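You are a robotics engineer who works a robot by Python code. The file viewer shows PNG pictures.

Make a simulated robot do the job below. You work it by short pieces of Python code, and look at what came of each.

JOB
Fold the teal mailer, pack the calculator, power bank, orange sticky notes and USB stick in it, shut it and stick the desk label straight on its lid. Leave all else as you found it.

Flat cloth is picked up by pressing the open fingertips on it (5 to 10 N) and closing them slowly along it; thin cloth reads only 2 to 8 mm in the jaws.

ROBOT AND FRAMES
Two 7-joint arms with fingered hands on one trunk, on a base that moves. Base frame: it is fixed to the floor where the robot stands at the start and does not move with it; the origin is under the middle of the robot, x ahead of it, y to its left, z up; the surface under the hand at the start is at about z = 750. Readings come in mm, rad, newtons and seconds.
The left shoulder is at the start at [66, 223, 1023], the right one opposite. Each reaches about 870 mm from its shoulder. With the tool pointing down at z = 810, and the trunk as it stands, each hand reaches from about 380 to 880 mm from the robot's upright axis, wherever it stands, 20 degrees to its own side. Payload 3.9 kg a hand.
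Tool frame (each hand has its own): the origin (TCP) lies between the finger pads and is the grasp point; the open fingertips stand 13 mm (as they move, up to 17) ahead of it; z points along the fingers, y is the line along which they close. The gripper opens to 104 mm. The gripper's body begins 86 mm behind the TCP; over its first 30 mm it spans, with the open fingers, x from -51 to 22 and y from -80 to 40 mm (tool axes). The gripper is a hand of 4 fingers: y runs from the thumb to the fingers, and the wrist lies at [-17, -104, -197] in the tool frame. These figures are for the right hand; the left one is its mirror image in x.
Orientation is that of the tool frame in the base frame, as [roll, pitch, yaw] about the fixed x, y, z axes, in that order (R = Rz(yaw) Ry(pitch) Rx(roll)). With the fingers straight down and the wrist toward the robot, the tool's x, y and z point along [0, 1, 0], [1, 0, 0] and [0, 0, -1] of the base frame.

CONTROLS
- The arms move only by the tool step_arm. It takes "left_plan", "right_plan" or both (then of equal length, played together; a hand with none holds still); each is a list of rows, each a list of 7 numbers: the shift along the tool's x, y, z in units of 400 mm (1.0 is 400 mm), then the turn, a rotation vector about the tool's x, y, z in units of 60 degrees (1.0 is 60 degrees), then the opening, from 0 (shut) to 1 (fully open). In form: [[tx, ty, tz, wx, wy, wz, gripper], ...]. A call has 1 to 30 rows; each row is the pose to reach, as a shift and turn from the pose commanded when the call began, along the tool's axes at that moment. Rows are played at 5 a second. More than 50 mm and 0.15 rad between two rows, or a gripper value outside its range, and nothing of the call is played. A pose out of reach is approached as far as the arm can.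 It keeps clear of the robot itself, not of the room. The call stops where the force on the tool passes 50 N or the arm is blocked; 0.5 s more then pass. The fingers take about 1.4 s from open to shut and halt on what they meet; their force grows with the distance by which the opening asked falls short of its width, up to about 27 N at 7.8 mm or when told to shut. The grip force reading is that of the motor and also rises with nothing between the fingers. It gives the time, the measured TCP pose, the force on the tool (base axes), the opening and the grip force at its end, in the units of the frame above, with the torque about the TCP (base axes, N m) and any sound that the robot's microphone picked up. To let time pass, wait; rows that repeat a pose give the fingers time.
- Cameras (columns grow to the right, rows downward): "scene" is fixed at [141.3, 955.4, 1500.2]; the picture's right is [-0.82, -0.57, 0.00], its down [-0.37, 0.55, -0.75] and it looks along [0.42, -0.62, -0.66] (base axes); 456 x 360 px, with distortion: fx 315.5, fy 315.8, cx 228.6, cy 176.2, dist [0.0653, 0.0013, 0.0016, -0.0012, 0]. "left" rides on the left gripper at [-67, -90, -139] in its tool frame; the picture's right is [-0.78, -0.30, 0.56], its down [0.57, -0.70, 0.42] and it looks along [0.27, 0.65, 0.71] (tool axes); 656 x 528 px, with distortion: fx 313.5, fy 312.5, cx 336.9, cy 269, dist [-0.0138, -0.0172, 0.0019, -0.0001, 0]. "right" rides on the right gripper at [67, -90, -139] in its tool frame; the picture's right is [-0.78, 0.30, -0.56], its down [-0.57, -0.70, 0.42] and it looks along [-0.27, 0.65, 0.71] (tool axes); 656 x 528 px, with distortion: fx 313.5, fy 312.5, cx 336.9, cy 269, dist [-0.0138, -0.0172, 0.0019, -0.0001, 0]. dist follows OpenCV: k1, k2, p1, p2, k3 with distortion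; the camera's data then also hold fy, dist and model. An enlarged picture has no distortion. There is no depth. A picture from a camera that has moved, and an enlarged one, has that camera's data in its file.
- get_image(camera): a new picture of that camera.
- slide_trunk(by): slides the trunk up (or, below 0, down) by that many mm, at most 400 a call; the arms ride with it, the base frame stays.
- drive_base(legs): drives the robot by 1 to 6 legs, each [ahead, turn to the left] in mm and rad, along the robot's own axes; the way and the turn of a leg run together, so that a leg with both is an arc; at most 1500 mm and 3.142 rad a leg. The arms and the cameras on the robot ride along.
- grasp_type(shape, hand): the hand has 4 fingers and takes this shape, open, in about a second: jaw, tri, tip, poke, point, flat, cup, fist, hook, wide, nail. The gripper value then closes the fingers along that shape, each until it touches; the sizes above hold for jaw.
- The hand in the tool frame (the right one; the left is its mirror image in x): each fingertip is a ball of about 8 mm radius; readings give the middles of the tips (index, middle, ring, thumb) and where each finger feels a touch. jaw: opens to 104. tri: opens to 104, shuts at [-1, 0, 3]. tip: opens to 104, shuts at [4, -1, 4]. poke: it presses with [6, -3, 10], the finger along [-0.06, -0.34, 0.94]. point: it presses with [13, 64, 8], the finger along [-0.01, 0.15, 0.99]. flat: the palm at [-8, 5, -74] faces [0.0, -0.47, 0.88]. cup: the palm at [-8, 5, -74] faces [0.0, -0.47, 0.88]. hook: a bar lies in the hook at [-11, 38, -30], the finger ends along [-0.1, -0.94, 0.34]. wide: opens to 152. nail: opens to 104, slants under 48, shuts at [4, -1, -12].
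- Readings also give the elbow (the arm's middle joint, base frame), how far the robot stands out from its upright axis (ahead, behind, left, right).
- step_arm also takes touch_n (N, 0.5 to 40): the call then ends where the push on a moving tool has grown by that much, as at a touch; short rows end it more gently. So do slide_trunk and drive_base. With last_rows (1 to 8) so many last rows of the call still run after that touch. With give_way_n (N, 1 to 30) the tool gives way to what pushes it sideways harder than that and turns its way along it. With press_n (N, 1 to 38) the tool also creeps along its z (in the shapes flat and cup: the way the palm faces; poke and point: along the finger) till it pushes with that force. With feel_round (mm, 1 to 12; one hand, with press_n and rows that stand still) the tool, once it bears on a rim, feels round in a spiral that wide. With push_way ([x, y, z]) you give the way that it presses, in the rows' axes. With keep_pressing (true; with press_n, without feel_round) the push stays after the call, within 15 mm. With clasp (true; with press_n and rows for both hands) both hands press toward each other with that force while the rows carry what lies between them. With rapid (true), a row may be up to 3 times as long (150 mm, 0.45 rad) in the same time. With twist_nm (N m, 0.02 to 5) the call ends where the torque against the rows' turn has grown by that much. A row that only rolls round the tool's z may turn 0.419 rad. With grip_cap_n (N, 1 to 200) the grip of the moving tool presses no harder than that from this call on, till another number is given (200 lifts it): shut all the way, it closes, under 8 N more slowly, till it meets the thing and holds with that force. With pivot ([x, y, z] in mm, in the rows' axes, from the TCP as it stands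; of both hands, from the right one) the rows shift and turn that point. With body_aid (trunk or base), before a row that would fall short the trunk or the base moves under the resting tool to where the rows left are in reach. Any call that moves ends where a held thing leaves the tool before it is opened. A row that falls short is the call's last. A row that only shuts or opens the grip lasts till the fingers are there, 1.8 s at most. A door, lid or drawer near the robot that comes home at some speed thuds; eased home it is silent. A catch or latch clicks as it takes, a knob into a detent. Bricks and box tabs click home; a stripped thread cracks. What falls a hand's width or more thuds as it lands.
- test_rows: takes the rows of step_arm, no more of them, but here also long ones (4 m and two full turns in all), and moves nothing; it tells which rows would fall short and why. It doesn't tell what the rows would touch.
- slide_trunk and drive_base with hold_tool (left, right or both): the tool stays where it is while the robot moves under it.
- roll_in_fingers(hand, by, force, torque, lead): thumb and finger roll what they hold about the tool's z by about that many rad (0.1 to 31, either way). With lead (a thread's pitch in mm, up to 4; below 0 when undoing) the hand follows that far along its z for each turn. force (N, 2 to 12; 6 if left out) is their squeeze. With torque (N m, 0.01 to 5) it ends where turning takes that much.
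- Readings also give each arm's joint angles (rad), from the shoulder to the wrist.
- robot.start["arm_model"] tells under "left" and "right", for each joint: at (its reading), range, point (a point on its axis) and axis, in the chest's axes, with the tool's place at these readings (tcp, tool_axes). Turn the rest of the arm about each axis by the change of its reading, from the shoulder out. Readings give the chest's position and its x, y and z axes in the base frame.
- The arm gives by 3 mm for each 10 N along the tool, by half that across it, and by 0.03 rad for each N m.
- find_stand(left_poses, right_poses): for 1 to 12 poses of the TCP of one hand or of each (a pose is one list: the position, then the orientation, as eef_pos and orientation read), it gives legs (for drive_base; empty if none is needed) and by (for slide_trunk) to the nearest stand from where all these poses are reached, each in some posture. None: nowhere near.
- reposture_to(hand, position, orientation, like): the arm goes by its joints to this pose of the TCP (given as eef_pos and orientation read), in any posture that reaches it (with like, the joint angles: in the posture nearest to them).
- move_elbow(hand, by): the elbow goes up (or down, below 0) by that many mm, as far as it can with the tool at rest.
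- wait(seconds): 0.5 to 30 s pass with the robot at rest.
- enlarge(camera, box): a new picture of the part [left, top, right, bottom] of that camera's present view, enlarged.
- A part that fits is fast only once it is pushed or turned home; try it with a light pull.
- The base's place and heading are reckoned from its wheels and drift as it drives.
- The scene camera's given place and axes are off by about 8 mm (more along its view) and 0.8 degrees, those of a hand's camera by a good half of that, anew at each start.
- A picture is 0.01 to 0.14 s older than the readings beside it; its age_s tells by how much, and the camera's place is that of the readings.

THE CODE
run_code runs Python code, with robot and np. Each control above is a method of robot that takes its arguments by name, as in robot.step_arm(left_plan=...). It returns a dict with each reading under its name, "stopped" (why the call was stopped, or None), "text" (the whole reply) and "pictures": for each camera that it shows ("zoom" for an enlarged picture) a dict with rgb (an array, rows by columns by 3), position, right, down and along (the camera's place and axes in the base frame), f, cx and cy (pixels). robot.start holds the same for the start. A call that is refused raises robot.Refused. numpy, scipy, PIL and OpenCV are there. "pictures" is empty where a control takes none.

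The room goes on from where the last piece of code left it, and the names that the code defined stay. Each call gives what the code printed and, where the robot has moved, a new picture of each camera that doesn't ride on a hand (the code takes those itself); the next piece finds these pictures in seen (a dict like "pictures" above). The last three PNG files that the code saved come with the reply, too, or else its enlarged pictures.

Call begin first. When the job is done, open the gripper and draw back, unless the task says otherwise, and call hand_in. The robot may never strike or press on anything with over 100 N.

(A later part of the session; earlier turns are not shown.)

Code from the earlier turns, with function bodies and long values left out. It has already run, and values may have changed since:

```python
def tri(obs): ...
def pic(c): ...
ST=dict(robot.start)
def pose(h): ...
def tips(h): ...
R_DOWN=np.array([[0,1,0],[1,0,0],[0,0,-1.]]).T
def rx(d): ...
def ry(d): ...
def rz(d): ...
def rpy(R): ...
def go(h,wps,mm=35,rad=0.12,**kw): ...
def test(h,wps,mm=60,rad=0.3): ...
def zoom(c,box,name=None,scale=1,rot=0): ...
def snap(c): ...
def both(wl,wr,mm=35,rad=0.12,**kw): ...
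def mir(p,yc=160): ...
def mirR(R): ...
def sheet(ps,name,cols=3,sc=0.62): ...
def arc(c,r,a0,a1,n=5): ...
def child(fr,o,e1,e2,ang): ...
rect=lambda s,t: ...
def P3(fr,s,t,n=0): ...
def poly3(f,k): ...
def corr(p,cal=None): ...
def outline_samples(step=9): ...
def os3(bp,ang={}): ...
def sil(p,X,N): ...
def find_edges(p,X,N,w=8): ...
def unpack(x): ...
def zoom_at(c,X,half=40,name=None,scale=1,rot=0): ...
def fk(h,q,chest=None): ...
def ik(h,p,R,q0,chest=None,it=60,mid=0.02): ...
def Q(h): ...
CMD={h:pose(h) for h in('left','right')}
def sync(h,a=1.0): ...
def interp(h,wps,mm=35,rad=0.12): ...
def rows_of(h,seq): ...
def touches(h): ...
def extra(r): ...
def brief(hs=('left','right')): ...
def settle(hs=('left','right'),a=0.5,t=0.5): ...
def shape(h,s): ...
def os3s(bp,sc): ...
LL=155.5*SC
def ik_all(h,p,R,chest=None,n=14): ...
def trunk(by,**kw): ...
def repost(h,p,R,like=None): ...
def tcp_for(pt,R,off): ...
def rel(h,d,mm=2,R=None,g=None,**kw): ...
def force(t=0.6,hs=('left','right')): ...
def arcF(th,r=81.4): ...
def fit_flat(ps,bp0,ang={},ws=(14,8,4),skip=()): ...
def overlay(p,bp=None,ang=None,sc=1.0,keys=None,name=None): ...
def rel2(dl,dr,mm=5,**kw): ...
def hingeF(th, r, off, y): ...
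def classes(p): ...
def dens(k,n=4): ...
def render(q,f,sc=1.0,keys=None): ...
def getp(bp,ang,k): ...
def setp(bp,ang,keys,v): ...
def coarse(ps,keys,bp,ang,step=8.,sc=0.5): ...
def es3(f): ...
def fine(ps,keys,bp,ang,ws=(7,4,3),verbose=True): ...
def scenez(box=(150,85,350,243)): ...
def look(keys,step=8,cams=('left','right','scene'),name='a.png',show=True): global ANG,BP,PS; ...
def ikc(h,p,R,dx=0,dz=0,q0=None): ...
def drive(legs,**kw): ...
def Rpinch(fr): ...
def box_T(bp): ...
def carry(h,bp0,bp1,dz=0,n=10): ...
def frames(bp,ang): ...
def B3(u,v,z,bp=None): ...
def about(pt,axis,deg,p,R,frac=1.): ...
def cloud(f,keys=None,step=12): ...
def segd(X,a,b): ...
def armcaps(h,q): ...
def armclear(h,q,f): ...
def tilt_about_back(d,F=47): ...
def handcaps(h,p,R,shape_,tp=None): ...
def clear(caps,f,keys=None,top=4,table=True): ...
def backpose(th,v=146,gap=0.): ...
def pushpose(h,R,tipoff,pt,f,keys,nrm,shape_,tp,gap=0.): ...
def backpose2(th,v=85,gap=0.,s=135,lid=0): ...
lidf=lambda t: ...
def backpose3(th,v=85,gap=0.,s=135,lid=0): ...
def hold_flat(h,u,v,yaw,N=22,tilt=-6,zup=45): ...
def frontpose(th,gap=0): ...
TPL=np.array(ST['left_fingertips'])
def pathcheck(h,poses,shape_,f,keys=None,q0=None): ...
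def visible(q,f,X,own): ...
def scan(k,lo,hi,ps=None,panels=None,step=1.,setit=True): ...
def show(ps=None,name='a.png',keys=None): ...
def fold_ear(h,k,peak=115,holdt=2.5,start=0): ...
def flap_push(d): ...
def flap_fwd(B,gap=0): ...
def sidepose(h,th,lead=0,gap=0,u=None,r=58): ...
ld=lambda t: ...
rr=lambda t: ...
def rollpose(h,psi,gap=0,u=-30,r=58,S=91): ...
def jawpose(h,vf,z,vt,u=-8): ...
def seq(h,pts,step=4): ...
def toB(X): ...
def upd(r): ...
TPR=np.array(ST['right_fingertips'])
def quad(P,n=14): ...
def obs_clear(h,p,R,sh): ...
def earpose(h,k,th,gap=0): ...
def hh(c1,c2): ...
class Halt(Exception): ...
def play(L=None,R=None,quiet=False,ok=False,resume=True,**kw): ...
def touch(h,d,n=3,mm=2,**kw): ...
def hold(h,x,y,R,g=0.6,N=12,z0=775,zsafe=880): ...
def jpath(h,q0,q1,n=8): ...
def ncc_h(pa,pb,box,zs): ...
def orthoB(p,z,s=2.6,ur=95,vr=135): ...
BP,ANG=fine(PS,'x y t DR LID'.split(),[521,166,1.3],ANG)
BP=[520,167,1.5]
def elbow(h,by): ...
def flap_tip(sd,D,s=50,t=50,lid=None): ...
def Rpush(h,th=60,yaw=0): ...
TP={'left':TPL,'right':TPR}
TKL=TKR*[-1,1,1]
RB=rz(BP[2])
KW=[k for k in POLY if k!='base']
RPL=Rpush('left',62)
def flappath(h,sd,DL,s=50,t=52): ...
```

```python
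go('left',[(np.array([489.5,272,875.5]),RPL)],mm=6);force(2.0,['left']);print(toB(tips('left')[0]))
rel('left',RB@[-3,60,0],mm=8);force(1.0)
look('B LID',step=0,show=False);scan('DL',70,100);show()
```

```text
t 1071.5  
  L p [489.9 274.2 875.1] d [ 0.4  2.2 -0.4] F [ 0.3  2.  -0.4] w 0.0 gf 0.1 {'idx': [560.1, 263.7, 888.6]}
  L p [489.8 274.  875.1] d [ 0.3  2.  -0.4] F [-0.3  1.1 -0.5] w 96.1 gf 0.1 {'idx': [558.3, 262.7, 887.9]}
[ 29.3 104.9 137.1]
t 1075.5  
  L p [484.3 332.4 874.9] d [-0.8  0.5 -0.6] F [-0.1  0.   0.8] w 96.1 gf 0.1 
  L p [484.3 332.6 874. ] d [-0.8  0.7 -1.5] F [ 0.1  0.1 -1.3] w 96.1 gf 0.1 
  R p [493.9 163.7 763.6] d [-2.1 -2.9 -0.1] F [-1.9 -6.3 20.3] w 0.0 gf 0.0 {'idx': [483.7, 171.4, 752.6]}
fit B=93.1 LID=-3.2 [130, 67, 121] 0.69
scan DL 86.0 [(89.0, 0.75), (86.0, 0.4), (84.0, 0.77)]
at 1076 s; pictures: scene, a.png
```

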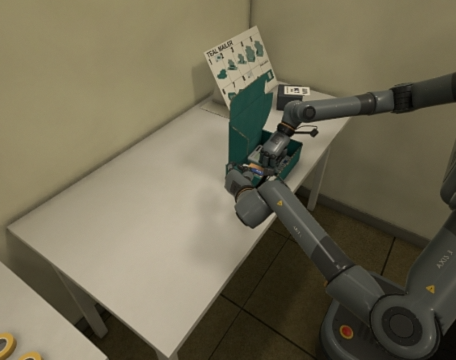

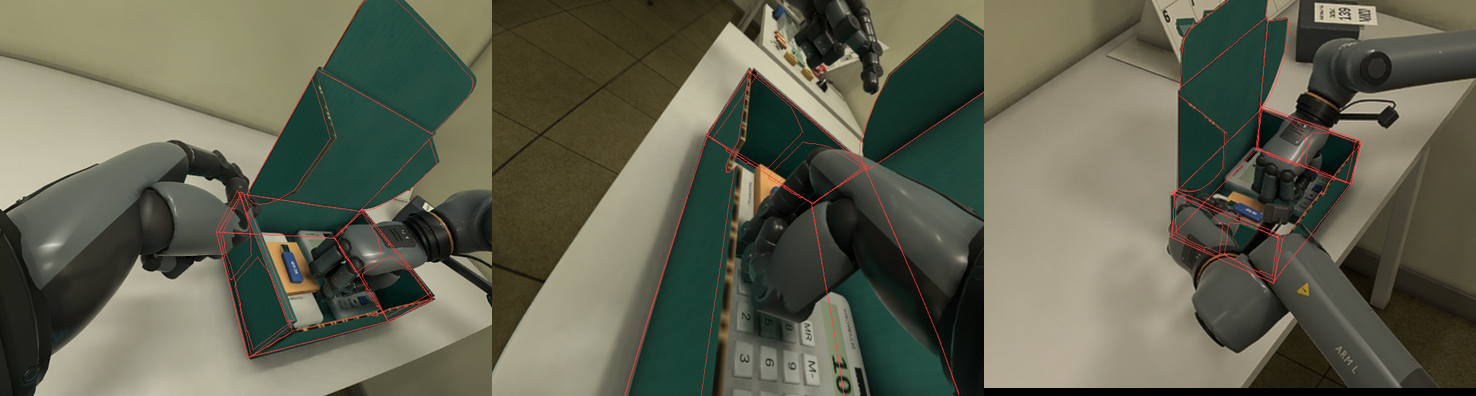

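```python
sync('right');rel('right',[0,0,12],mm=4,quiet=True);sync('right');rel('right',[0,0,125],mm=20)
go('right',[(B3(-40,-200,920),RB@rz(50)@R_DOWN)],mm=25)
go('left',[(B3(-60,200,920),RB@rz(-50)@R_DOWN)],mm=25);settle()
shape('left','poke');shape('right','point');force(0.8)
look('x y t B LID DR',step=0);scan('DL',70,100)
f=frames(BP,ANG);RB=rz(BP[2])
for yaw in(50,60,70,78):
  for tl in(-8,0):
    R=RB@rz(-yaw)@ry(tl)@R_DOWN;p=tcp_for(B3(-38,3,760),R,TKL[0]);q,e,m,el=ik('left',p,R,Q('left'))
    print(yaw,tl,f'e{e:.0f} m{m:.2f}',clear(handcaps('left',p,R,'poke',TKL),f,KW,top=5,table=False),armclear('left',q,f))
```

```text
t 1079.4  
  R p [492.7 164.8 888.1] d [-0.9 -0.6 -1.5] F [ 1.2 -1.   0.5] w 0.0 gf 0.1 
t 1081.7  
  R p [486.8 -37.8 917.8] d [-0.8 -1.6 -2.2] F [-0.2 -0.6  0.3] w 0.0 gf 0.0 
t 1085.3  
  L p [461.7 361.9 919.4] d [ 0.4 -1.6 -0.6] F [ 0.1 -0.1 -0.2] w 96.1 gf 0.0 
  L p [462.1 361.7 919.3] d [ 0.6 -1.  -0.4] F [ 1.  -0.4 -0.5] w 0.0 gf 0.2 
  R p [486.8 -37.9 917.4] d [-0.4 -0.9 -1.4] F [ 0.2 -0.1 -0.7] w 95.8 gf 0.1 
fit x=523.9 y=162.8 t=1.0 B=91.3 LID=-1.3 DR=-0.9 [122, 105, 112] 0.5
scan DL 86.0 [(87.0, 0.98), (85.0, 0.66), (70.0, 0.36)]
50 -8 e0 m0.75 th0:3(F) th:10(F) flange:21(F) palm:32(F) idx:36(F) fore:216(SL) fore2:76(F) wrist:16(F) cam:66(F)
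50 0 e0 m0.80 th0:10(F) th:17(F) flange:33(F) idx:36(F) palm:41(F) fore:199(SL) fore2:83(F) wrist:30(F) cam:67(F)
60 -8 e0 m0.80 th0:5(F) th:13(F) flange:27(F) wrist:32(DL) idx:36(F) fore:212(SL) fore2:77(F) wrist:21(F) cam:59(F)
60 0 e0 m0.84 th0:10(F) th:17(F) wrist:26(DL) idx:36(F) flange:39(F) fore:197(SL) fore2:86(F) wrist:28(DL) cam:63(F)
70 -8 e0 m0.87 th0:8(F) wrist:13(DL) th:15(F) flange:27(DL) idx:36(F) fore:205(SL) fore2:72(DL) wrist:13(DL) cam:50(F)
70 0 e0 m0.90 wrist:11(DL) th0:12(F) th:19(F) flange:33(DL) idx:36(F) fore:193(SL) fore2:73(DL) wrist:13(DL) cam:58(F)
78 -8 e0 m0.94 wrist:-3(DL) th0:11(F) flange:17(DL) th:18(F) palm:35(F) fore:197(SL) fore2:50(DL) wrist:-1(DL) cam:43(F)
78 0 e0 m0.96 wrist:-3(DL) th0:13(F) th:20(F) flange:28(DL) idx:36(F) fore:187(SL) fore2:58(DL) wrist:-1(DL) cam:54(F)
at 1090 s; pictures: scene, a.png
```

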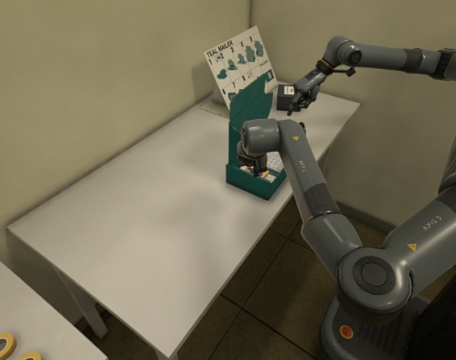

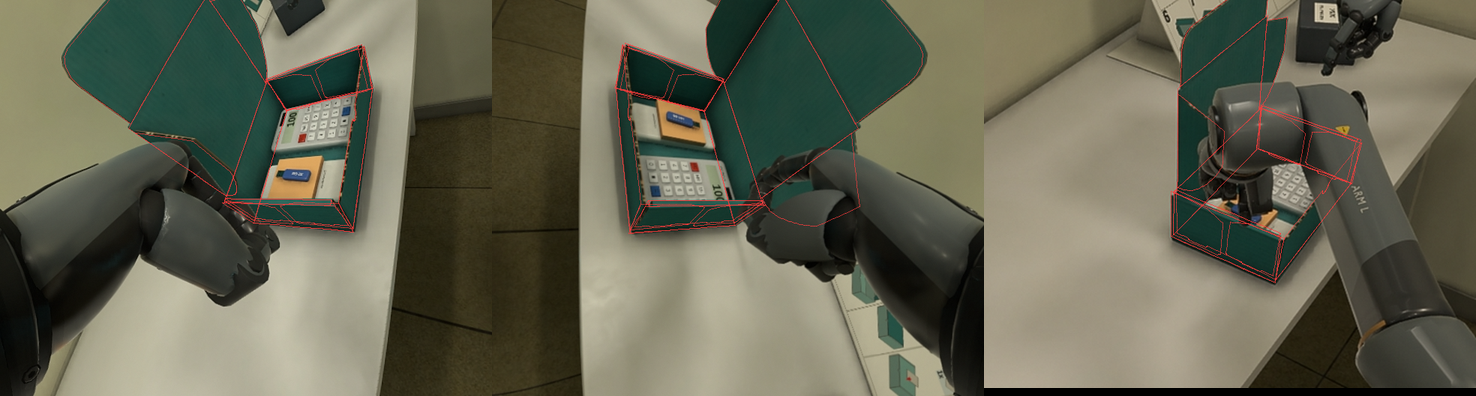

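```python
RHL2=RB@rz(-52)@R_DOWN
ph=tcp_for(B3(-38,3,760),RHL2,TKL[0])
print(ST['left_fingertips'])
go('left',[(ph+RB@[-35,60,150],RHL2),(ph+[0,0,130],RHL2),(ph+[0,0,40],RHL2)],mm=20);settle(['left'])
go('left',[(ph+[0,0,20],RHL2)],mm=8);settle(['left'])
r=touch('left',[0,0,-26],n=2,mm=2);print(toB(tips('left')[0]))
RPR=Rpush('right',62)
pt,ff=flap_tip('R',ANG['DR'],50,52);p0=tcp_for(pt+RB@[7,0,0],RPR,TPR[0])
pa=p0+RB@[0,-50,15]
for p_ in(pa,p0):print(clear(handcaps('right',p_,RPR,'point',TPR),ff,KW,top=4),obs_clear('right',p_,RPR,'point'))
go('right',[(pa+RB@[-50,-20,20],RPR),(pa,RPR)],mm=25,rad=0.12);settle(['right']);go('right',[(p0,RPR)],mm=12);settle(['right'])
print(Q('right'),ST['right_elbow'])
look('x y t B LID DR',step=0)
```

```text
[[-6.2, -13.0, -3.1], [10.7, -4.3, -44.6], [29.4, -7.2, -53.2], [-17.9, 0.5, -35.0]]
t 1093.5  
  L p [490.9 169.8 802.6] d [-0.3  0.4 -0.6] F [-0.1  0.5 -0.7] w 0.0 gf 0.1 
t 1094.8  
  L p [491.1 170.  782.5] d [-0.1  0.6 -0.7] F [ 0.1 -0.2 -0.3] w 0.0 gf 0.1 
t 1098.5 STOP: stopped in row 13 (left hand): the force on the tool changed by as much as was asked; the commanded pose now l 
  L p [491.6 170.7 760.6] d [0. 0. 0.] F [-1.1  0.3  1.7] w 0.0 gf 0.1 {'idx': [477.5, 172.6, 753.7]}
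[-43.7  14.   12.8]
idx:24(DR) th:42(DR) mid:58(DR) ring:74(DR) 127
th:6(DR) idx:8(DR) mid:21(DR) palm:32(DR) 143
t 1102.8  
  R p [561.3 -59.6 885.4] d [-0.6 -1.6 -1.3] F [ 0.3  0.3 -0.3] w 95.8 gf 0.0 
t 1104.8  
  R p [562.   -8.2 870.6] d [ 1.  -0.2 -1.1] F [ 0.6  0.  -0.4] w 95.8 gf 0.1 
[ 0.4  0.8 -0.4  1.6  1.7 -0.7  0.4] [116.5, -260.3, 978.4]
fit x=524.1 y=166.0 t=1.4 B=92.7 LID=-2.6 DR=-7.3 [63, 65, 112] 0.45
at 1105 s; pictures: scene, a.png
```

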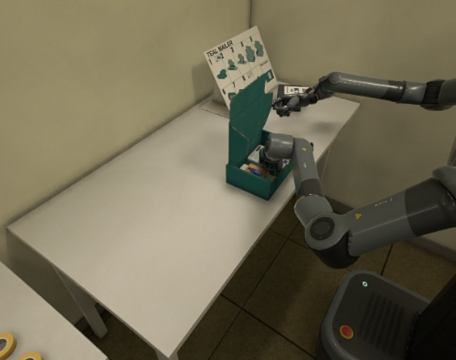

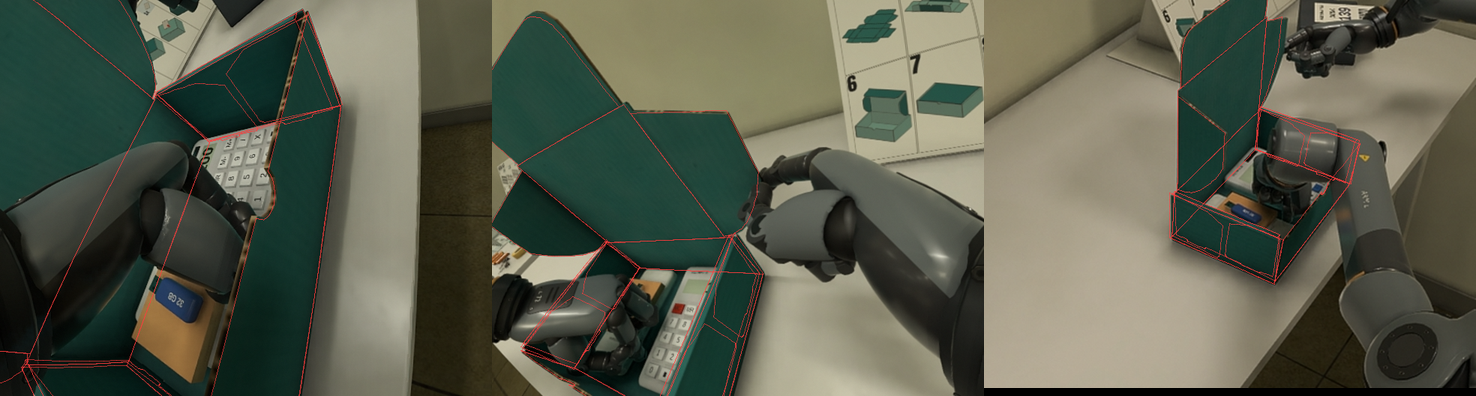

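```python
print(ST['left_fingertips'])
go('left',[(None,)]*6,press_n=20,keep_pressing=True,push_way=(CMD['left'][1].T@[0,0,-1]).tolist());force()
print(ST['left_fingertips'],toB(tips('left')[0]))
ANG['B']=92
go('right',flappath('right','R',[(0,-2),(12,4),(28,7),(45,7)]),mm=5);force()
ANG.update(DR=45,LID=6)
look('B LID DR',step=6)
```

```text
[[-6.1, -7.3, -0.2], [10.7, -4.3, -44.6], [29.4, -7.2, -53.2], [-17.3, 1.3, -34.4]]
t 1107.0  
  L p [492.1 169.3 760.5] d [0. 0. 0.] F [ 1.1  0.4 17.3] w 0.0 gf 0.1 {'idx': [480.1, 168.5, 752.8]}
  L p [492.1 169.3 760.5] d [0. 0. 0.] F [ 1.7  1.  19. ] w 0.0 gf 0.1 {'idx': [479.7, 168.2, 753.1]}
  R p [559.6  -9.4 872.2] d [-1.7 -1.4  0.9] F [-0.5  0.6 -0.7] w 95.8 gf 0.1 
[[-6.1, -9.3, -1.3], [10.7, -4.3, -44.6], [29.4, -7.2, -53.2], [-18.2, 0.3, -34.2]] [-42.4   7.8  12.2]
t 1110.9  
  R p [509.2   0.5 866.7] d [ 1.8 -1.7  0.2] F [ 3.5 -1.  -0.1] w 95.8 gf 0.0 {'idx': [568.0, 12.1, 877.2]}
  L p [492.1 169.2 760.5] d [ 0.  -0.1  0. ] F [ 1.7  0.  20.3] w 0.0 gf 0.0 {'idx': [479.7, 168.5, 752.4]}
  R p [509.1   0.5 866.7] d [ 1.7 -1.7  0.2] F [ 2.4 -0.1  0.3] w 95.8 gf 0.1 {'idx': [566.2, 11.6, 877.6]}
fit B=93.2 LID=5.3 DR=40.6 [34, 50, 113] 0.47
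at 1112 s; pictures: scene, a.png
```

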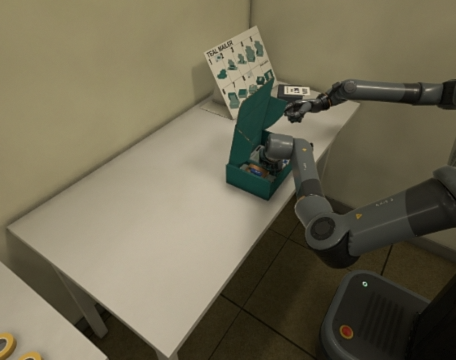

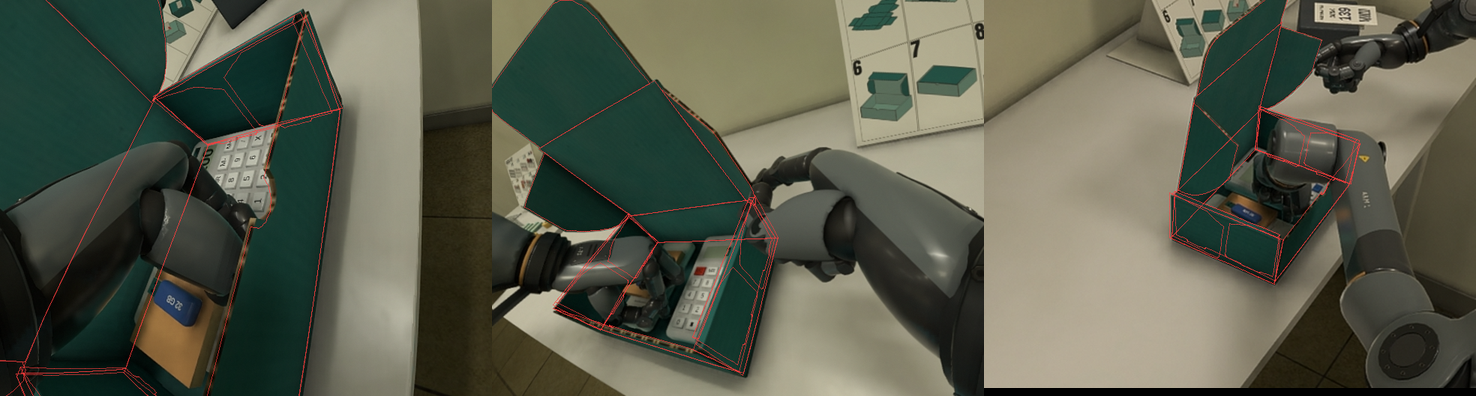

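```python
go('right',flappath('right','R',[(60,6),(75,4),(90,2),(100,0),(109,-1)],s=50,t=56),mm=5);force(2.0);print(toB(tips('right')[0]))
PK=CMD['right'][0].copy()
rel('right',RB@[-3,-55,0],mm=8);force(1.0,['right'])
ANG.update(DR=82,LID=-2)
look('x y t B LID',step=0,show=False);scan('DR',70,100);show()
```

```text
t 1114.8  
  R p [487.9  49.2 874.4] d [-0.6 -1.9  0.8] F [ 0.2 -1.2  0.2] w 95.8 gf 0.0 {'idx': [553.1, 64.0, 886.2]}
  L p [492.  169.3 760.5] d [-0.1  0.   0. ] F [ 1.6  0.3 19.1] w 0.0 gf 0.1 {'idx': [479.8, 168.2, 753.0]}
  R p [487.6  49.2 874.5] d [-0.9 -1.9  0.9] F [-0.7 -1.7  0.6] w 0.3 gf 0.1 {'idx': [557.6, 64.8, 887.6]}
[  24.1 -110.3  136.5]
t 1119.5  
  R p [485.7  -4.2 875.1] d [-0.7 -0.3  1.5] F [ 0.1  0.4 -0.3] w 96.1 gf 0.0 
  R p [486.1  -4.  875. ] d [-0.3 -0.1  1.4] F [-0.4  0.1  0.5] w 96.1 gf 0.0 
fit x=521.9 y=165.2 t=1.7 B=90.6 LID=-0.5 [63, 135, 121] 0.53
scan DR 75.0 [(70.0, 0.45), (75.0, 0.98), (78.0, 1.23)]
at 1120 s; pictures: scene, a.png
```

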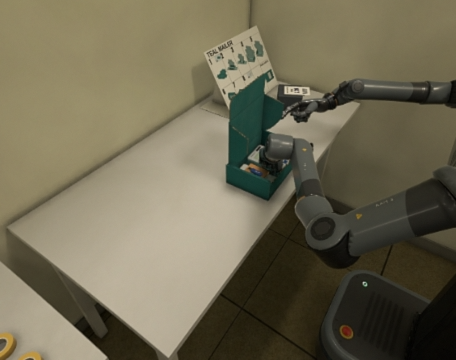

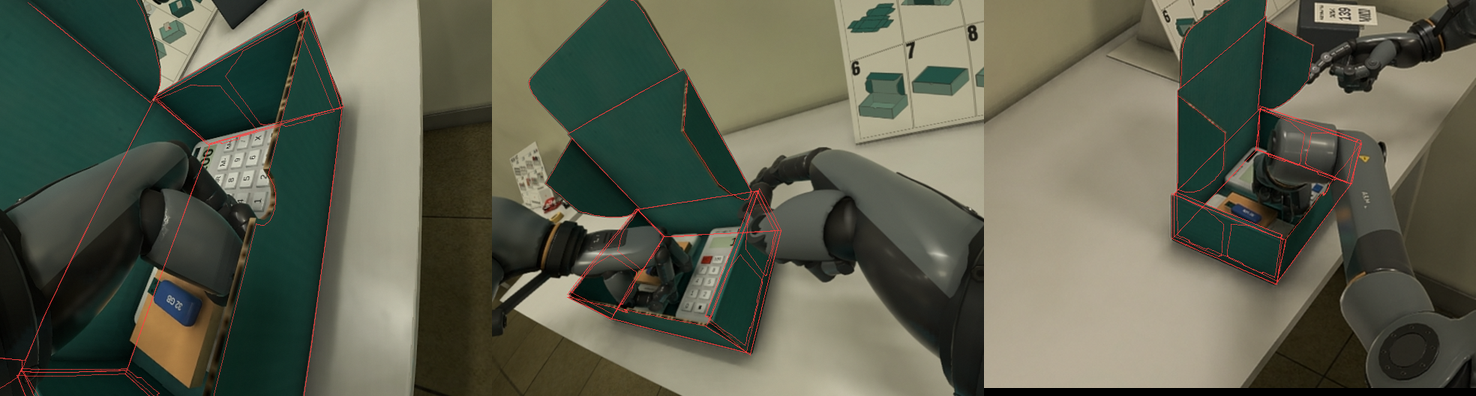

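```python
go('right',[(PK+RB@[2,5.5,0],RPR)],mm=6);force(2.0,['right']);print(toB(tips('right')[0]))
PK=CMD['right'][0].copy()
rel('right',RB@[-3,-60,0],mm=8);force(1.0,['right'])
look('x y t B LID',step=0,show=False);scan('DR',70,100);show()
```

```text
t 1123.2  
  R p [490.1  55.  874.4] d [-0.3 -1.7  0.8] F [ 0.  -1.7  0.1] w 0.0 gf 0.1 {'idx': [559.7, 69.2, 887.8]}
  R p [489.9  55.  874.3] d [-0.5 -1.7  0.7] F [-0.5 -1.5  0.7] w 95.7 gf 0.0 {'idx': [559.1, 69.2, 887.6]}
[  28.2 -103.9  136.3]
t 1127.3  
  R p [489.   -4.4 874.4] d [ 0.6 -1.   0.8] F [-0.2 -0.2 -0.8] w 0.0 gf 0.1 
  R p [488.9  -4.2 874.4] d [ 0.5 -0.8  0.8] F [-0.1  0.5 -0.1] w 0.0 gf 0.0 
fit x=522.9 y=164.3 t=1.5 B=90.9 LID=-1.7 [59, 121, 107] 0.46
scan DR 85.0 [(84.0, 0.45), (85.0, 1.05), (89.0, 1.16)]
at 1128 s; pictures: scene, a.png
```

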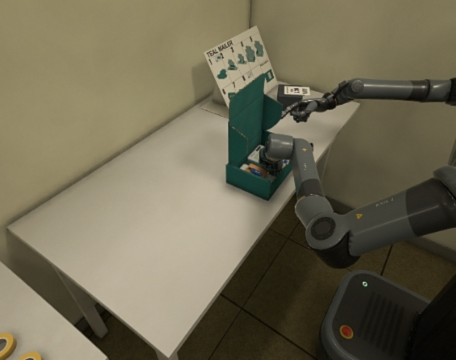

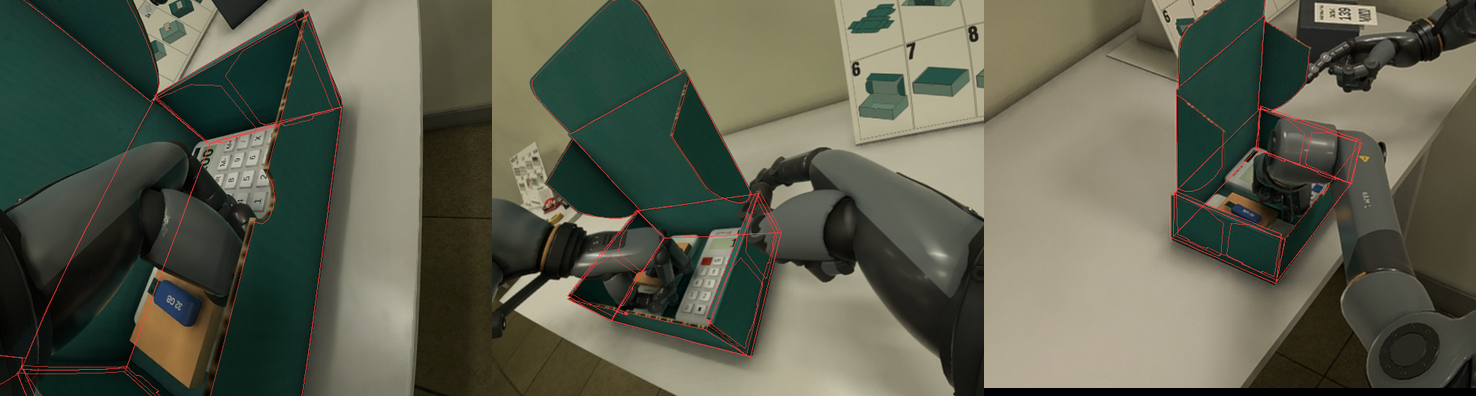

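```python
RB=rz(BP[2]);RHS=np.array([[0,0,-1.],[0,1,0],[1,0,0]]).T
def FA(**k): return frames(BP,{**ANG,**k})
def Apose(d,lid,v=5,yaw=-30,pitch=8):
    R=RB@rz(yaw)@ry(-pitch)@RHS;return tcp_for(P3(FA(LID=lid)['LID'],LL-d,v,9.5),R,TPL[0]),R
def Bpose(T,lid,v=5,s=60,yaw=30,tl=-22,gap=0):
    R=RB@rz(yaw)@ry(tl)@R_DOWN;ff=FA(LID=lid,T=T);pt=P3(ff['T'],s,v,-9.5)
    p=tcp_for(pt,R,TPR[0]);X,nm=cloud(ff,['T']);n=ff['T'][3]
    p=p-n*15
    for i in range(10):
        d=min((segd(X,a,b)-r_).min() for nn,a,b,r_ in handcaps('right',p,R,'point',TPR) if nn=='idx');p=p+n*(d-gap-.5)
    return p,R
ql=Q('left');qr=Q('right')
for T,lid,d in((0,-1,30),(3,20,30),(30,20,30),(60,20,30),(80,20,34),(95,20,50),(106,20,60)):
    pa,Ra=Apose(d,20);pb,Rb=Bpose(T,lid);ff=FA(LID=lid,T=T)
    ca=handcaps('left',pa,Ra,'point',TPL);cb=handcaps('right',pb,Rb,'point',TPR)
    ql,e1,m1,el1=ik('left',pa,Ra,ql);qr,e2,m2,el2=ik('right',pb,Rb,qr)
    print(T,lid,'A',np.round(pa),f'e{e1:.0f} m{m1:.2f}',np.round(el1),clear(ca,ff,KW,top=3),clear(ca,ff,['T'],top=1,table=False),'\n    B',np.round(pb),f'e{e2:.0f} m{m2:.2f}',np.round(el2),clear(cb,ff,KW,top=3),hh(ca,cb),hh(armcaps('left',ql),armcaps('right',qr)+cb))
print(np.round(ql,2),np.round(qr,2))
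```

```text
0 -1 A [520. 114. 935.] e0 m0.42 [ 54. 365. 868.] palm:43(F) idx:46(LID) flange:50(F) idx:60(T) 
    B [ 574.  130. 1026.] e0 m0.60 [ 219. -232. 1077.] ring:-8(T) mid:-1(T) idx:1(T) (99, 'idx', 'th') (97, 'cam', 'fore2')
3 20 A [520. 114. 935.] e0 m0.46 [ 68. 377. 871.] idx:1(LID) th:35(LID) palm:43(F) idx:22(T) 
    B [ 488.  127. 1014.] e0 m0.28 [ 180. -266. 1062.] ring:-8(T) mid:-0(T) idx:1(T) (72, 'th0', 'mid') (82, 'cam', 'fore2')
30 20 A [520. 114. 935.] e0 m0.47 [ 71. 380. 872.] idx:1(LID) th:35(LID) palm:43(F) idx:22(T) 
    B [ 463.  127. 1000.] e0 m0.22 [ 158. -251. 1006.] ring:-3(T) idx:1(T) mid:2(T) (52, 'th0', 'mid') (64, 'cam', 'th0')
60 20 A [520. 114. 935.] e0 m0.48 [ 71. 380. 872.] idx:1(LID) th:26(T) th0:32(T) idx:22(T) 
    B [446. 126. 973.] e0 m0.21 [ 111. -185.  918.] idx:1(T) ring:5(T) mid:10(T) (26, 'th0', 'mid') (34, 'cam', 'th0')
80 20 A [522. 114. 931.] e0 m0.48 [ 72. 380. 872.] idx:1(LID) th:10(T) th0:14(T) th:10(T) 
    B [444. 126. 952.] e0 m0.23 [  85. -154.  893.] idx:1(T) ring:10(T) mid:15(T) (12, 'th0', 'mid') (20, 'cam', 'th0')
95 20 A [527. 114. 917.] e0 m0.48 [ 76. 379. 874.] idx:1(LID) th:7(T) th0:12(T) th:7(T) 
    B [447. 126. 937.] e0 m0.25 [  83. -168.  897.] idx:1(T) ring:14(T) mid:19(T) (12, 'th0', 'mid') (17, 'cam', 'th0')
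106 20 A [531. 114. 907.] e0 m0.47 [ 79. 378. 874.] idx:1(LID) th:4(T) th0:14(T) th:4(T) 
    B [451. 126. 926.] e0 m0.27 [  84. -178.  902.] idx:1(T) ring:15(T) mid:22(T) (11, 'th0', 'mid') (17, 'cam', 'th0')
[ 0.2  0.1 -0.8  1.7  1.8  1.  -0.1] [ 0.3  0.5 -0.6  2.2  0.2 -1.1  0.4]
at 1128 s; pictures: none, as the robot has not moved
```

```python
for dz in(0,60):
 for yaw,tl in((30,0),(45,-5),(60,-8),(80,-10)):
  ql=Q('left');qr=Q('right');o=[]
  for T,lid,d in((0,-1,30),(3,20,30),(60,20,30),(80,20,36),(106,20,64)):
    pa,Ra=Apose(d,20,v=8);pb,Rb=Bpose(T,lid,v=-2,yaw=yaw,tl=tl);ff=FA(LID=lid,T=T)
    ca=handcaps('left',pa,Ra,'point',TPL);cb=handcaps('right',pb,Rb,'point',TPR)
    ql,e1,m1,el1=ikc('left',pa,Ra,0,dz,ql);qr,e2,m2,el2=ikc('right',pb,Rb,0,dz,qr)
    o.append(f"[{m1:.2f} {m2:.2f} y{el2[1]:.0f} {clear([c for c in cb if c[0]!='idx'],ff,KW,top=1)} {hh(ca,cb)[0]}]")
  print(dz,yaw,tl,' '.join(o))
```

```text
0 30 0 [0.42 0.80 y-201 ring:3(T) 102] [0.47 0.44 y-247 ring:7(T) 71] [0.48 0.27 y-266 ring:21(T) 29] [0.48 0.27 y-267 ring:25(T) 15] [0.48 0.31 y-264 ring:22(T) 16]
0 45 -5 [0.42 0.87 y-209 ring:-4(T) 103] [0.47 0.49 y-259 ring:-0(T) 71] [0.48 0.32 y-279 ring:15(T) 29] [0.48 0.32 y-280 ring:19(T) 15] [0.48 0.36 y-276 ring:12(T) 16]
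0 60 -8 [0.42 0.84 y-191 mid:-7(T) 103] [0.47 0.64 y-249 mid:-3(T) 71] [0.48 0.45 y-273 mid:12(T) 29] [0.48 0.45 y-274 ring:12(T) 15] [0.48 0.49 y-270 ring:2(T) 16]
0 80 -10 [0.42 0.60 y-128 th:-4(T) 103] [0.47 0.70 y-210 th:-0(T) 71] [0.48 0.75 y-239 mid:13(T) 29] [0.48 0.74 y-240 ring:5(T) 15] [0.48 0.78 y-234 ring:-9(T) 16]
60 30 0 [0.42 0.79 y-204 ring:3(T) 102] [0.46 0.43 y-248 ring:7(T) 71] [0.47 0.30 y-264 ring:21(T) 29] [0.48 0.31 y-264 ring:25(T) 15] [0.46 0.36 y-259 ring:22(T) 16]
60 45 -5 [0.42 0.86 y-211 ring:-4(T) 103] [0.46 0.49 y-259 ring:-0(T) 71] [0.47 0.35 y-276 ring:15(T) 29] [0.48 0.36 y-276 ring:19(T) 15] [0.46 0.41 y-270 ring:12(T) 16]
60 60 -8 [0.42 0.91 y-192 mid:-7(T) 103] [0.46 0.63 y-249 mid:-3(T) 71] [0.47 0.48 y-270 mid:12(T) 29] [0.48 0.48 y-270 ring:12(T) 15] [0.46 0.54 y-263 ring:2(T) 16]
60 80 -10 [0.42 0.66 y-130 th:-4(T) 103] [0.46 0.75 y-208 th:-0(T) 71] [0.47 0.77 y-234 mid:13(T) 29] [0.48 0.77 y-234 ring:5(T) 15] [0.46 0.83 y-226 ring:-9(T) 16]
at 1128 s; pictures: none, as the robot has not moved
```

```python
sync('left');rel('left',[0,0,12],mm=4,quiet=True);sync('left');rel('left',RB@[-10,0,125],mm=20)
go('left',[(B3(-130,40,930),RB@rz(-40)@ry(-30)@R_DOWN)],mm=25);shape('left','point')
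pa,Ra=Apose(30,20,v=8)
pa0=pa+RB@[-40,0,0]
print(test('left',[(pa0,Ra),(pa,Ra)])['text'])
ps=interp('left',[(pa0,Ra)],40,0.3);pathcheck('left',[(i,(a[0],a[1])) for i,a in enumerate(ps)],'point',FA(),KW)
pb,Rb=Bpose(ANG['T'],ANG['LID'],v=-2,s=62,yaw=30,tl=5,gap=12)
WB=[(B3(0,-210,1000),RB@rz(40)@rx(25)@R_DOWN),(pb+RB@[0,-130,55],Rb),(pb+[0,0,55],Rb),(pb,Rb)]
print(test('right',WB)['text'])
ps=interp('right',WB,50,0.3);pathcheck('right',[(i,(a[0],a[1])) for i,a in enumerate(ps)],'point',FA(),KW)
```

```text
t 1131.3  
  L p [481.8 170.7 883. ] d [ 0.2  0.8 -2.7] F [-0.8  0.1 -0.7] w 0.0 gf 0.1 
t 1132.9  
  L p [392.3 201.2 927.9] d [ 0.4  0.4 -2.1] F [ 0.1 -0.4  0.1] w 0.0 gf 0.0 
left hand would fall short: row 6, 7, 8 (row 6: joint 7 at its end (1 is at the shoulder); short by 5.0 mm and 0.07 rad; another posture of the arm reaches the last pose; with body_aid the robot looks for a place from which the rows are in reach)
left fingertips at the last pose, as now bent (base frame): [[550.0, 173.0, 947.0], [472.0, 135.0, 916.0], [469.0, 134.0, 896.0], [510.0, 160.0, 950.0]]
left hand would fall short: row 6, 7, 8 (row 6: joint 7 at its end (1 is at the shoulder); short by 5.0 mm and 0.07 rad; another posture of the arm reaches the last pose; with body_aid the robot looks for a place from which the rows are in reach)
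left fingertips at the last pose, as now bent (base frame): [[550.0, 173.0, 947.0], [472.0, 135.0, 916.0], [469.0, 134.0, 896.0], [510.0, 160.0, 950.0]]
0 e0 m0.20 ring:106(F) mid:112(F) palm:119(DL) idx:131(F)
1 e0 m0.31 ring:96(F) mid:105(F) palm:109(DL) idx:131(DL)
2 e0 m0.43 ring:86(F) mid:98(F) palm:104(DL) idx:116(DL)
3 e0 m0.28 ring:77(F) mid:92(F) palm:97(F) idx:104(DL)
4 e48 m0.00 ring:70(F) palm:78(F) mid:87(F) idx:95(DL)
5 e0 m0.47 palm:60(F) ring:63(F) mid:81(F) flange:88(F)
6 e0 m0.46 palm:45(F) ring:50(F) mid:72(F) flange:79(F)
every row is in reach
right fingertips at the last pose, as now bent (base frame): [[626.0, 164.0, 1052.0], [583.0, 110.0, 1114.0], [592.0, 93.0, 1119.0], [597.0, 154.0, 1081.0]]
every row is in reach
right fingertips at the last pose, as now bent (base frame): [[626.0, 164.0, 1052.0], [583.0, 110.0, 1114.0], [592.0, 93.0, 1119.0], [597.0, 154.0, 1081.0]]
0 e0 m0.67 idx:30(DR) th:51(DR) mid:70(DR) ring:83(DR)
1 e0 m0.76 idx:30(DR) th:52(DR) mid:73(DR) ring:88(DR)
2 e0 m0.77 idx:31(DR) th:65(DR) mid:79(DR) ring:92(DR)
3 e0 m0.65 idx:46(DR) th:84(DR) mid:92(DR) palm:95(T)
4 e0 m0.69 idx:36(T) th:69(T) mid:81(T) palm:88(T)
5 e0 m0.69 idx:31(T) th:64(T) mid:79(T) ring:93(T)
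6 e0 m0.68 idx:52(T) th:77(T) mid:94(T) ring:108(T)
7 e0 m0.72 idx:39(T) th:63(T) mid:71(T) ring:81(T)
8 e0 m0.74 idx:39(T) th:62(T) mid:63(T) ring:66(T)
9 e0 m0.75 idx:39(T) th:62(T) mid:63(T) ring:63(T)
10 e0 m0.79 idx:18(T) th:35(T) mid:36(T) ring:36(T)
11 e0 m0.83 mid:8(T) ring:8(T) th:8(T) idx:13(T)
at 1134 s; pictures: scene
```

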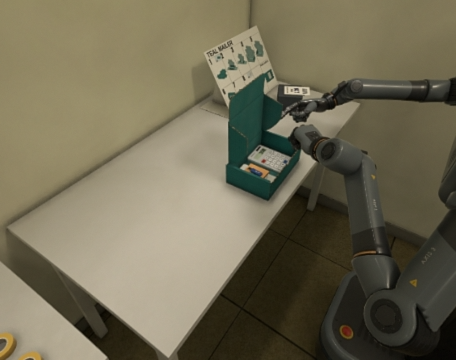

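```python
pa1=pa+RB@[-110,0,15]
q1,e,m,el=ik('left',pa1,Ra,np.array([0.2,0.3,-0.6,1.8,1.8,1.0,-0.1]));print(np.round(q1,2),e,m,el,np.round(Q('left'),2))
def jcheck(h,q0,q1,sh,tp,ff,n=9):
    for t in np.linspace(0,1,n):
        q=q0+(q1-q0)*t;P,R,pts,ax=fk(h,q);c=handcaps(h,P,R,sh,tp);o='left' if h=='right' else 'right'
        print(np.round(P),np.round(pts[3]),clear(c,ff,KW,top=2),'other',hh(c+armcaps(h,q),handcaps(o,*pose(o),ST[o+'_shape'])+armcaps(o,Q(o)))[0])
jcheck('left',Q('left'),q1,'point',TPL,FA())
```

```text
[-0.1  0.1 -0.9  2.1  1.7  1.1 -0.3] 5.504251711509438e-13 0.41212603466399145 [-10.8 399.4 860. ] [ 0.1  0.8 -0.7  2.5  0.2 -0.8  0.6]
[392. 202. 929.] [ 37. 585. 947.] ring:115(F) mid:118(F) other 187
[369. 141. 936.] [ 32. 566. 929.] ring:119(F) mid:129(F) other 154
[352.  96. 962.] [ 27. 545. 912.] ring:140(F) mid:153(F) other 134
[346.  72. 996.] [ 21. 523. 898.] wrist:160(F) ring:164(DR) other 135
[ 353.   67. 1026.] [ 15. 500. 885.] wrist:153(F) flange:162(F) other 159
[ 370.   77. 1041.] [  8. 476. 875.] wrist:152(F) flange:157(F) other 171
[ 391.   94. 1033.] [  2. 451. 868.] flange:149(F) palm:150(F) other 177
[ 408.  109. 1001.] [ -5. 425. 863.] palm:119(F) ring:124(F) other 172
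[410. 114. 950.] [-11. 399. 860.] ring:77(F) palm:89(F) other 171
at 1134 s; pictures: none, as the robot has not moved
```

```python
repost('left',pa1,Ra,q1)
go('left',[(pa,Ra)],mm=20);settle(['left'])
go('right',WB[:3],mm=30);settle(['right'])
print(Q('right'),ST['right_elbow'])
look('x y t B LID T',step=0)
```

```text
Traceback (most recent call last):
  File "code169", line 1, in <module>
    repost('left',pa1,Ra,q1)
    ~~~~~~^^^^^^^^^^^^^^^^^^
  File "code19", line 7, in repost
    r=upd(robot.reposture_to(hand=h,position=[float(a) for a in p],orientation=rpy(R),**kw))
          ~~~~~~~~~~~~~~~~~~^^^^^^^^^^^^^^^^^^^^^^^^^^^^^^^^^^^^^^^^^^^^^^^^^^^^^^^^^^^^^^^
Refused: it found no way there; nothing moved
at 1134 s; pictures: scene
```

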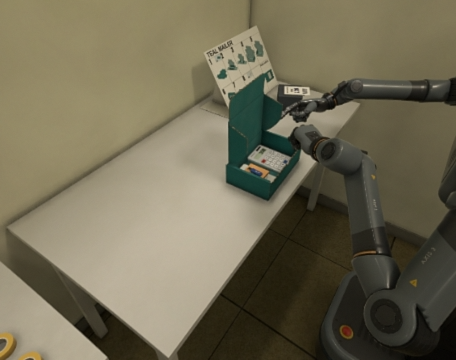

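```python
go('right',WB[:1],mm=30)
for dq in ([0.2,0.3,-0.6,1.8,1.8,1.0,-0.1],[0.0,0.7,-0.9,1.9,2.2,0.9,-0.3],[-0.3,0.9,-0.5,1.9,2.5,0.9,-0.6]):
    q1,e,m,el=ik('left',pa1,Ra,np.array(dq),mid=0.0);print(np.round(q1,2),round(e),round(m,2),np.round(el))
# rows through the poses of the joint path
q1,e,m,el=ik('left',pa1,Ra,np.array([0.0,0.7,-0.9,1.9,2.2,0.9,-0.3]),mid=0.0)
jcheck('left',Q('left'),q1,'point',TPL,FA())
WP=[fk('left',Q('left')+(q1-Q('left'))*t)[:2] for t in np.linspace(0,1,9)[1:]]
print(test('left',WP)['text'])
```

```text
t 1137.2  
  R p [527.7 -44.8 999.8] d [-0.8  0.9 -0.2] F [ 0.6 -0.8 -0.3] w 0.0 gf 0.0 
[-0.   0.2 -0.9  2.1  1.7  1.1 -0.3] 0 0.41 [ -0. 407. 861.]
[ 0.1  0.2 -1.   2.1  1.8  1.2 -0.3] 0 0.41 [ 30. 425. 866.]
[ 0.1  0.3 -1.   2.1  1.8  1.3 -0.3] 0 0.41 [ 40. 430. 868.]
[392. 202. 929.] [ 37. 585. 947.] ring:115(F) mid:119(F) other 194
[368. 137. 941.] [ 37. 568. 932.] ring:124(F) mid:134(F) other 177
[350.  91. 972.] [ 36. 550. 917.] ring:149(F) mid:162(F) other 172
[ 343.   68. 1010.] [ 36. 531. 905.] wrist:162(F) ring:169(DR) other 168
[ 350.   65. 1042.] [ 35. 511. 894.] wrist:155(F) flange:168(F) other 168
[ 369.   77. 1056.] [ 34. 491. 884.] wrist:152(F) flange:161(F) other 178
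[ 392.   94. 1045.] [ 33. 469. 876.] flange:152(F) wrist:154(F) other 181
[ 409.  109. 1008.] [ 32. 447. 870.] palm:122(F) ring:127(F) other 183
[410. 114. 950.] [ 30. 425. 866.] ring:77(F) palm:89(F) other 195
every row is in reach
left fingertips at the last pose, as now bent (base frame): [[440.0, 166.0, 962.0], [360.0, 134.0, 930.0], [357.0, 133.0, 911.0], [400.0, 154.0, 963.0]]
every row is in reach
left fingertips at the last pose, as now bent (base frame): [[440.0, 166.0, 962.0], [360.0, 134.0, 930.0], [357.0, 133.0, 911.0], [400.0, 154.0, 963.0]]
at 1137 s; pictures: scene
```

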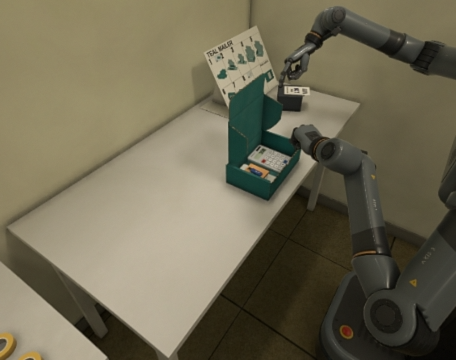

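```python
go('left',WP,mm=30,rad=0.1);print(np.round(Q('left'),2),ST['left_elbow'])
print(test('left',[(pa,Ra),Apose(70,20,v=8)])['text'][:300])
go('left',[(pa,Ra)],mm=20);settle(['left'])
go('right',WB[1:3],mm=30);settle(['right'])
print(Q('right'),ST['right_elbow'])
look('x y t B LID T',step=0)
```

```text
t 1145.3  
  L p [409.7 114.9 948. ] d [-0.4  0.9 -2.2] F [ 0.3 -0.3 -0.4] w 0.0 gf 0.1 
[ 0.   0.2 -1.   2.1  1.8  1.2 -0.3] [8.2, 415.1, 858.8]
every row is in reach
left fingertips at the last pose, as now bent (base frame): [[564.0, 169.0, 909.0], [484.0, 137.0, 878.0], [481.0, 137.0, 859.0], [524.0, 158.0, 911.0]]
every row is in reach
left fingertips at the last pose, as now bent (base frame): [[564.0, 169.0, 909.0], [484.0, 137.0, 878.0], [481.0, 137.0, 859.0], [524.0, 158.0, 911.0]]
t 1146.9  
  L p [521.7 117.8 934.5] d [ 1.6  0.9 -0.7] F [-0.3  0.3  1.2] w 0.0 gf 0.0 
t 1149.9  
  R p [ 578.2  119.8 1113.1] d [-1.1 -0.7  0.5] F [-0.1  0.2  0.4] w 0.0 gf 0.1 
[ 1.4  0.7 -0.8  1.5  1.3 -1.5  0.4] [279.9, -158.1, 1171.4]
fit x=522.3 y=166.2 t=1.0 B=91.8 LID=-2.4 T=-4.1 [58, 23, 129] 0.38
at 1150 s; pictures: scene, a.png
```

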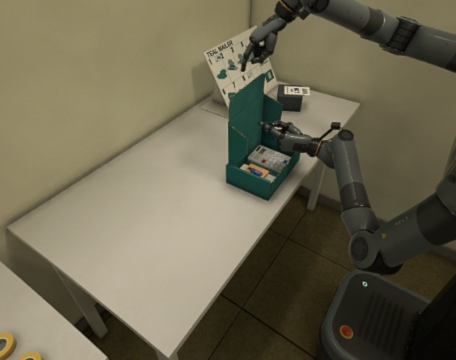

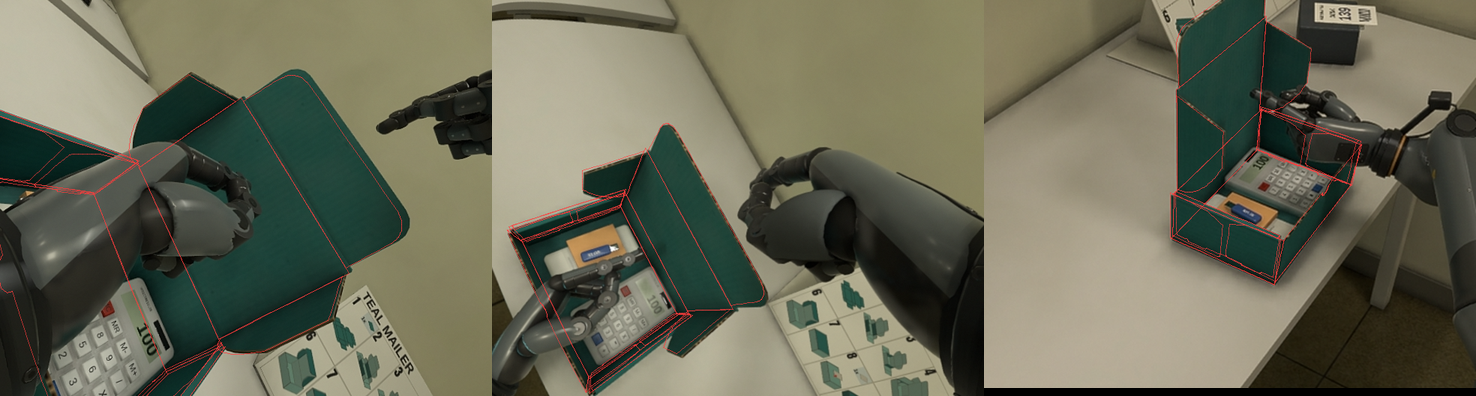

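```python
ANG.update(T=1.5,LID=-1.5,B=91.2);look('x y t LID T',step=0,show=False);RB=rz(BP[2])
BK=dict(v=-2,yaw=30,tl=5)
go('right',[Bpose(ANG['T'],ANG['LID'],s=63,gap=12,**BK)],mm=10);settle(['right'])
go('right',[Bpose(T,l,s=63,**BK) for T,l in((1,0),(3,10),(4,20),(10,20))],mm=5);force()
ANG.update(T=10,LID=20);look('x y t LID T',step=4)
```

```text
fit x=522.1 y=166.3 t=1.2 LID=-1.6 T=-1.1 [63, 16, 142] 0.34
t 1152.0  
  R p [ 580.8  121.3 1057.3] d [ 1.5 -1.  -0.4] F [-0.2  0.1 -1.1] w 0.0 gf 0.0 
t 1157.8  
  R p [ 473.2  121.2 1043.4] d [0.3 1.2 0.5] F [ 2.1 -0.5 -0.4] w 0.0 gf 0.1 {'idx': [515.9, 166.0, 1035.3]}
  L p [519.8 118.2 934. ] d [-0.8  0.9 -1. ] F [-2.3 -0.7 -0.6] w 96.2 gf 0.1 {'idx': [553.1, 179.2, 952.2]}
  R p [ 473.1  121.5 1043.5] d [0.2 1.5 0.6] F [ 1.9 -0.8 -0.2] w 0.0 gf 0.0 {'idx': [515.0, 165.1, 1035.2]}
fit x=522.1 y=167.1 t=1.4 LID=20.1 T=2.8 [60, 52, 131] 0.22
at 1158 s; pictures: scene, a.png
```

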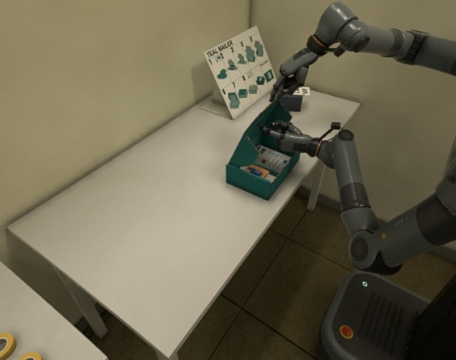

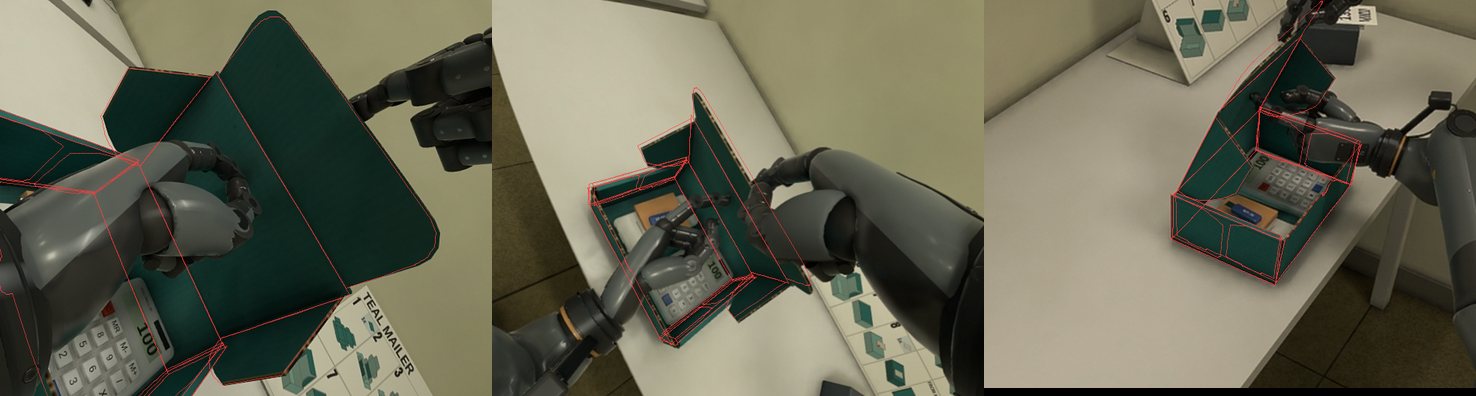

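```python
ANG.update(LID=20.5)
go('right',[Bpose(T,20.5,s=62,**BK) for T in(20,30,40,50,60)],mm=5);force()
ANG.update(T=60);look('x y t LID',step=0,show=False);scan('T',40,80);show()
print(toB(tips('right')[0]),toB(tips('left')[0]))
```

```text
t 1161.9  
  R p [ 437.7  120.9 1003.3] d [0.9 1.  2. ] F [3.6 0.4 3.8] w 96.2 gf 0.0 {'idx': [484.0, 166.7, 992.8]}
  L p [520.8 117.7 933.9] d [ 0.2  0.4 -1.1] F [-2.8 -0.7 -3.2] w 96.1 gf 0.1 {'idx': [554.9, 177.4, 952.3]}
  R p [ 437.6  120.7 1003.2] d [0.8 0.8 1.9] F [2.1 1.  3.3] w 96.2 gf 0.0 {'idx': [484.8, 166.9, 992.2]}
fit x=527.1 y=165.2 t=0.5 LID=22.0 [38, 85, 166] 0.47
scan T 54.0 [(54.0, 1.31), (52.0, 0.95), (56.0, 1.06)]
[-43.4  -1.2 248.3] [ 20.5   8.9 196.5]
at 1162 s; pictures: scene, a.png
```

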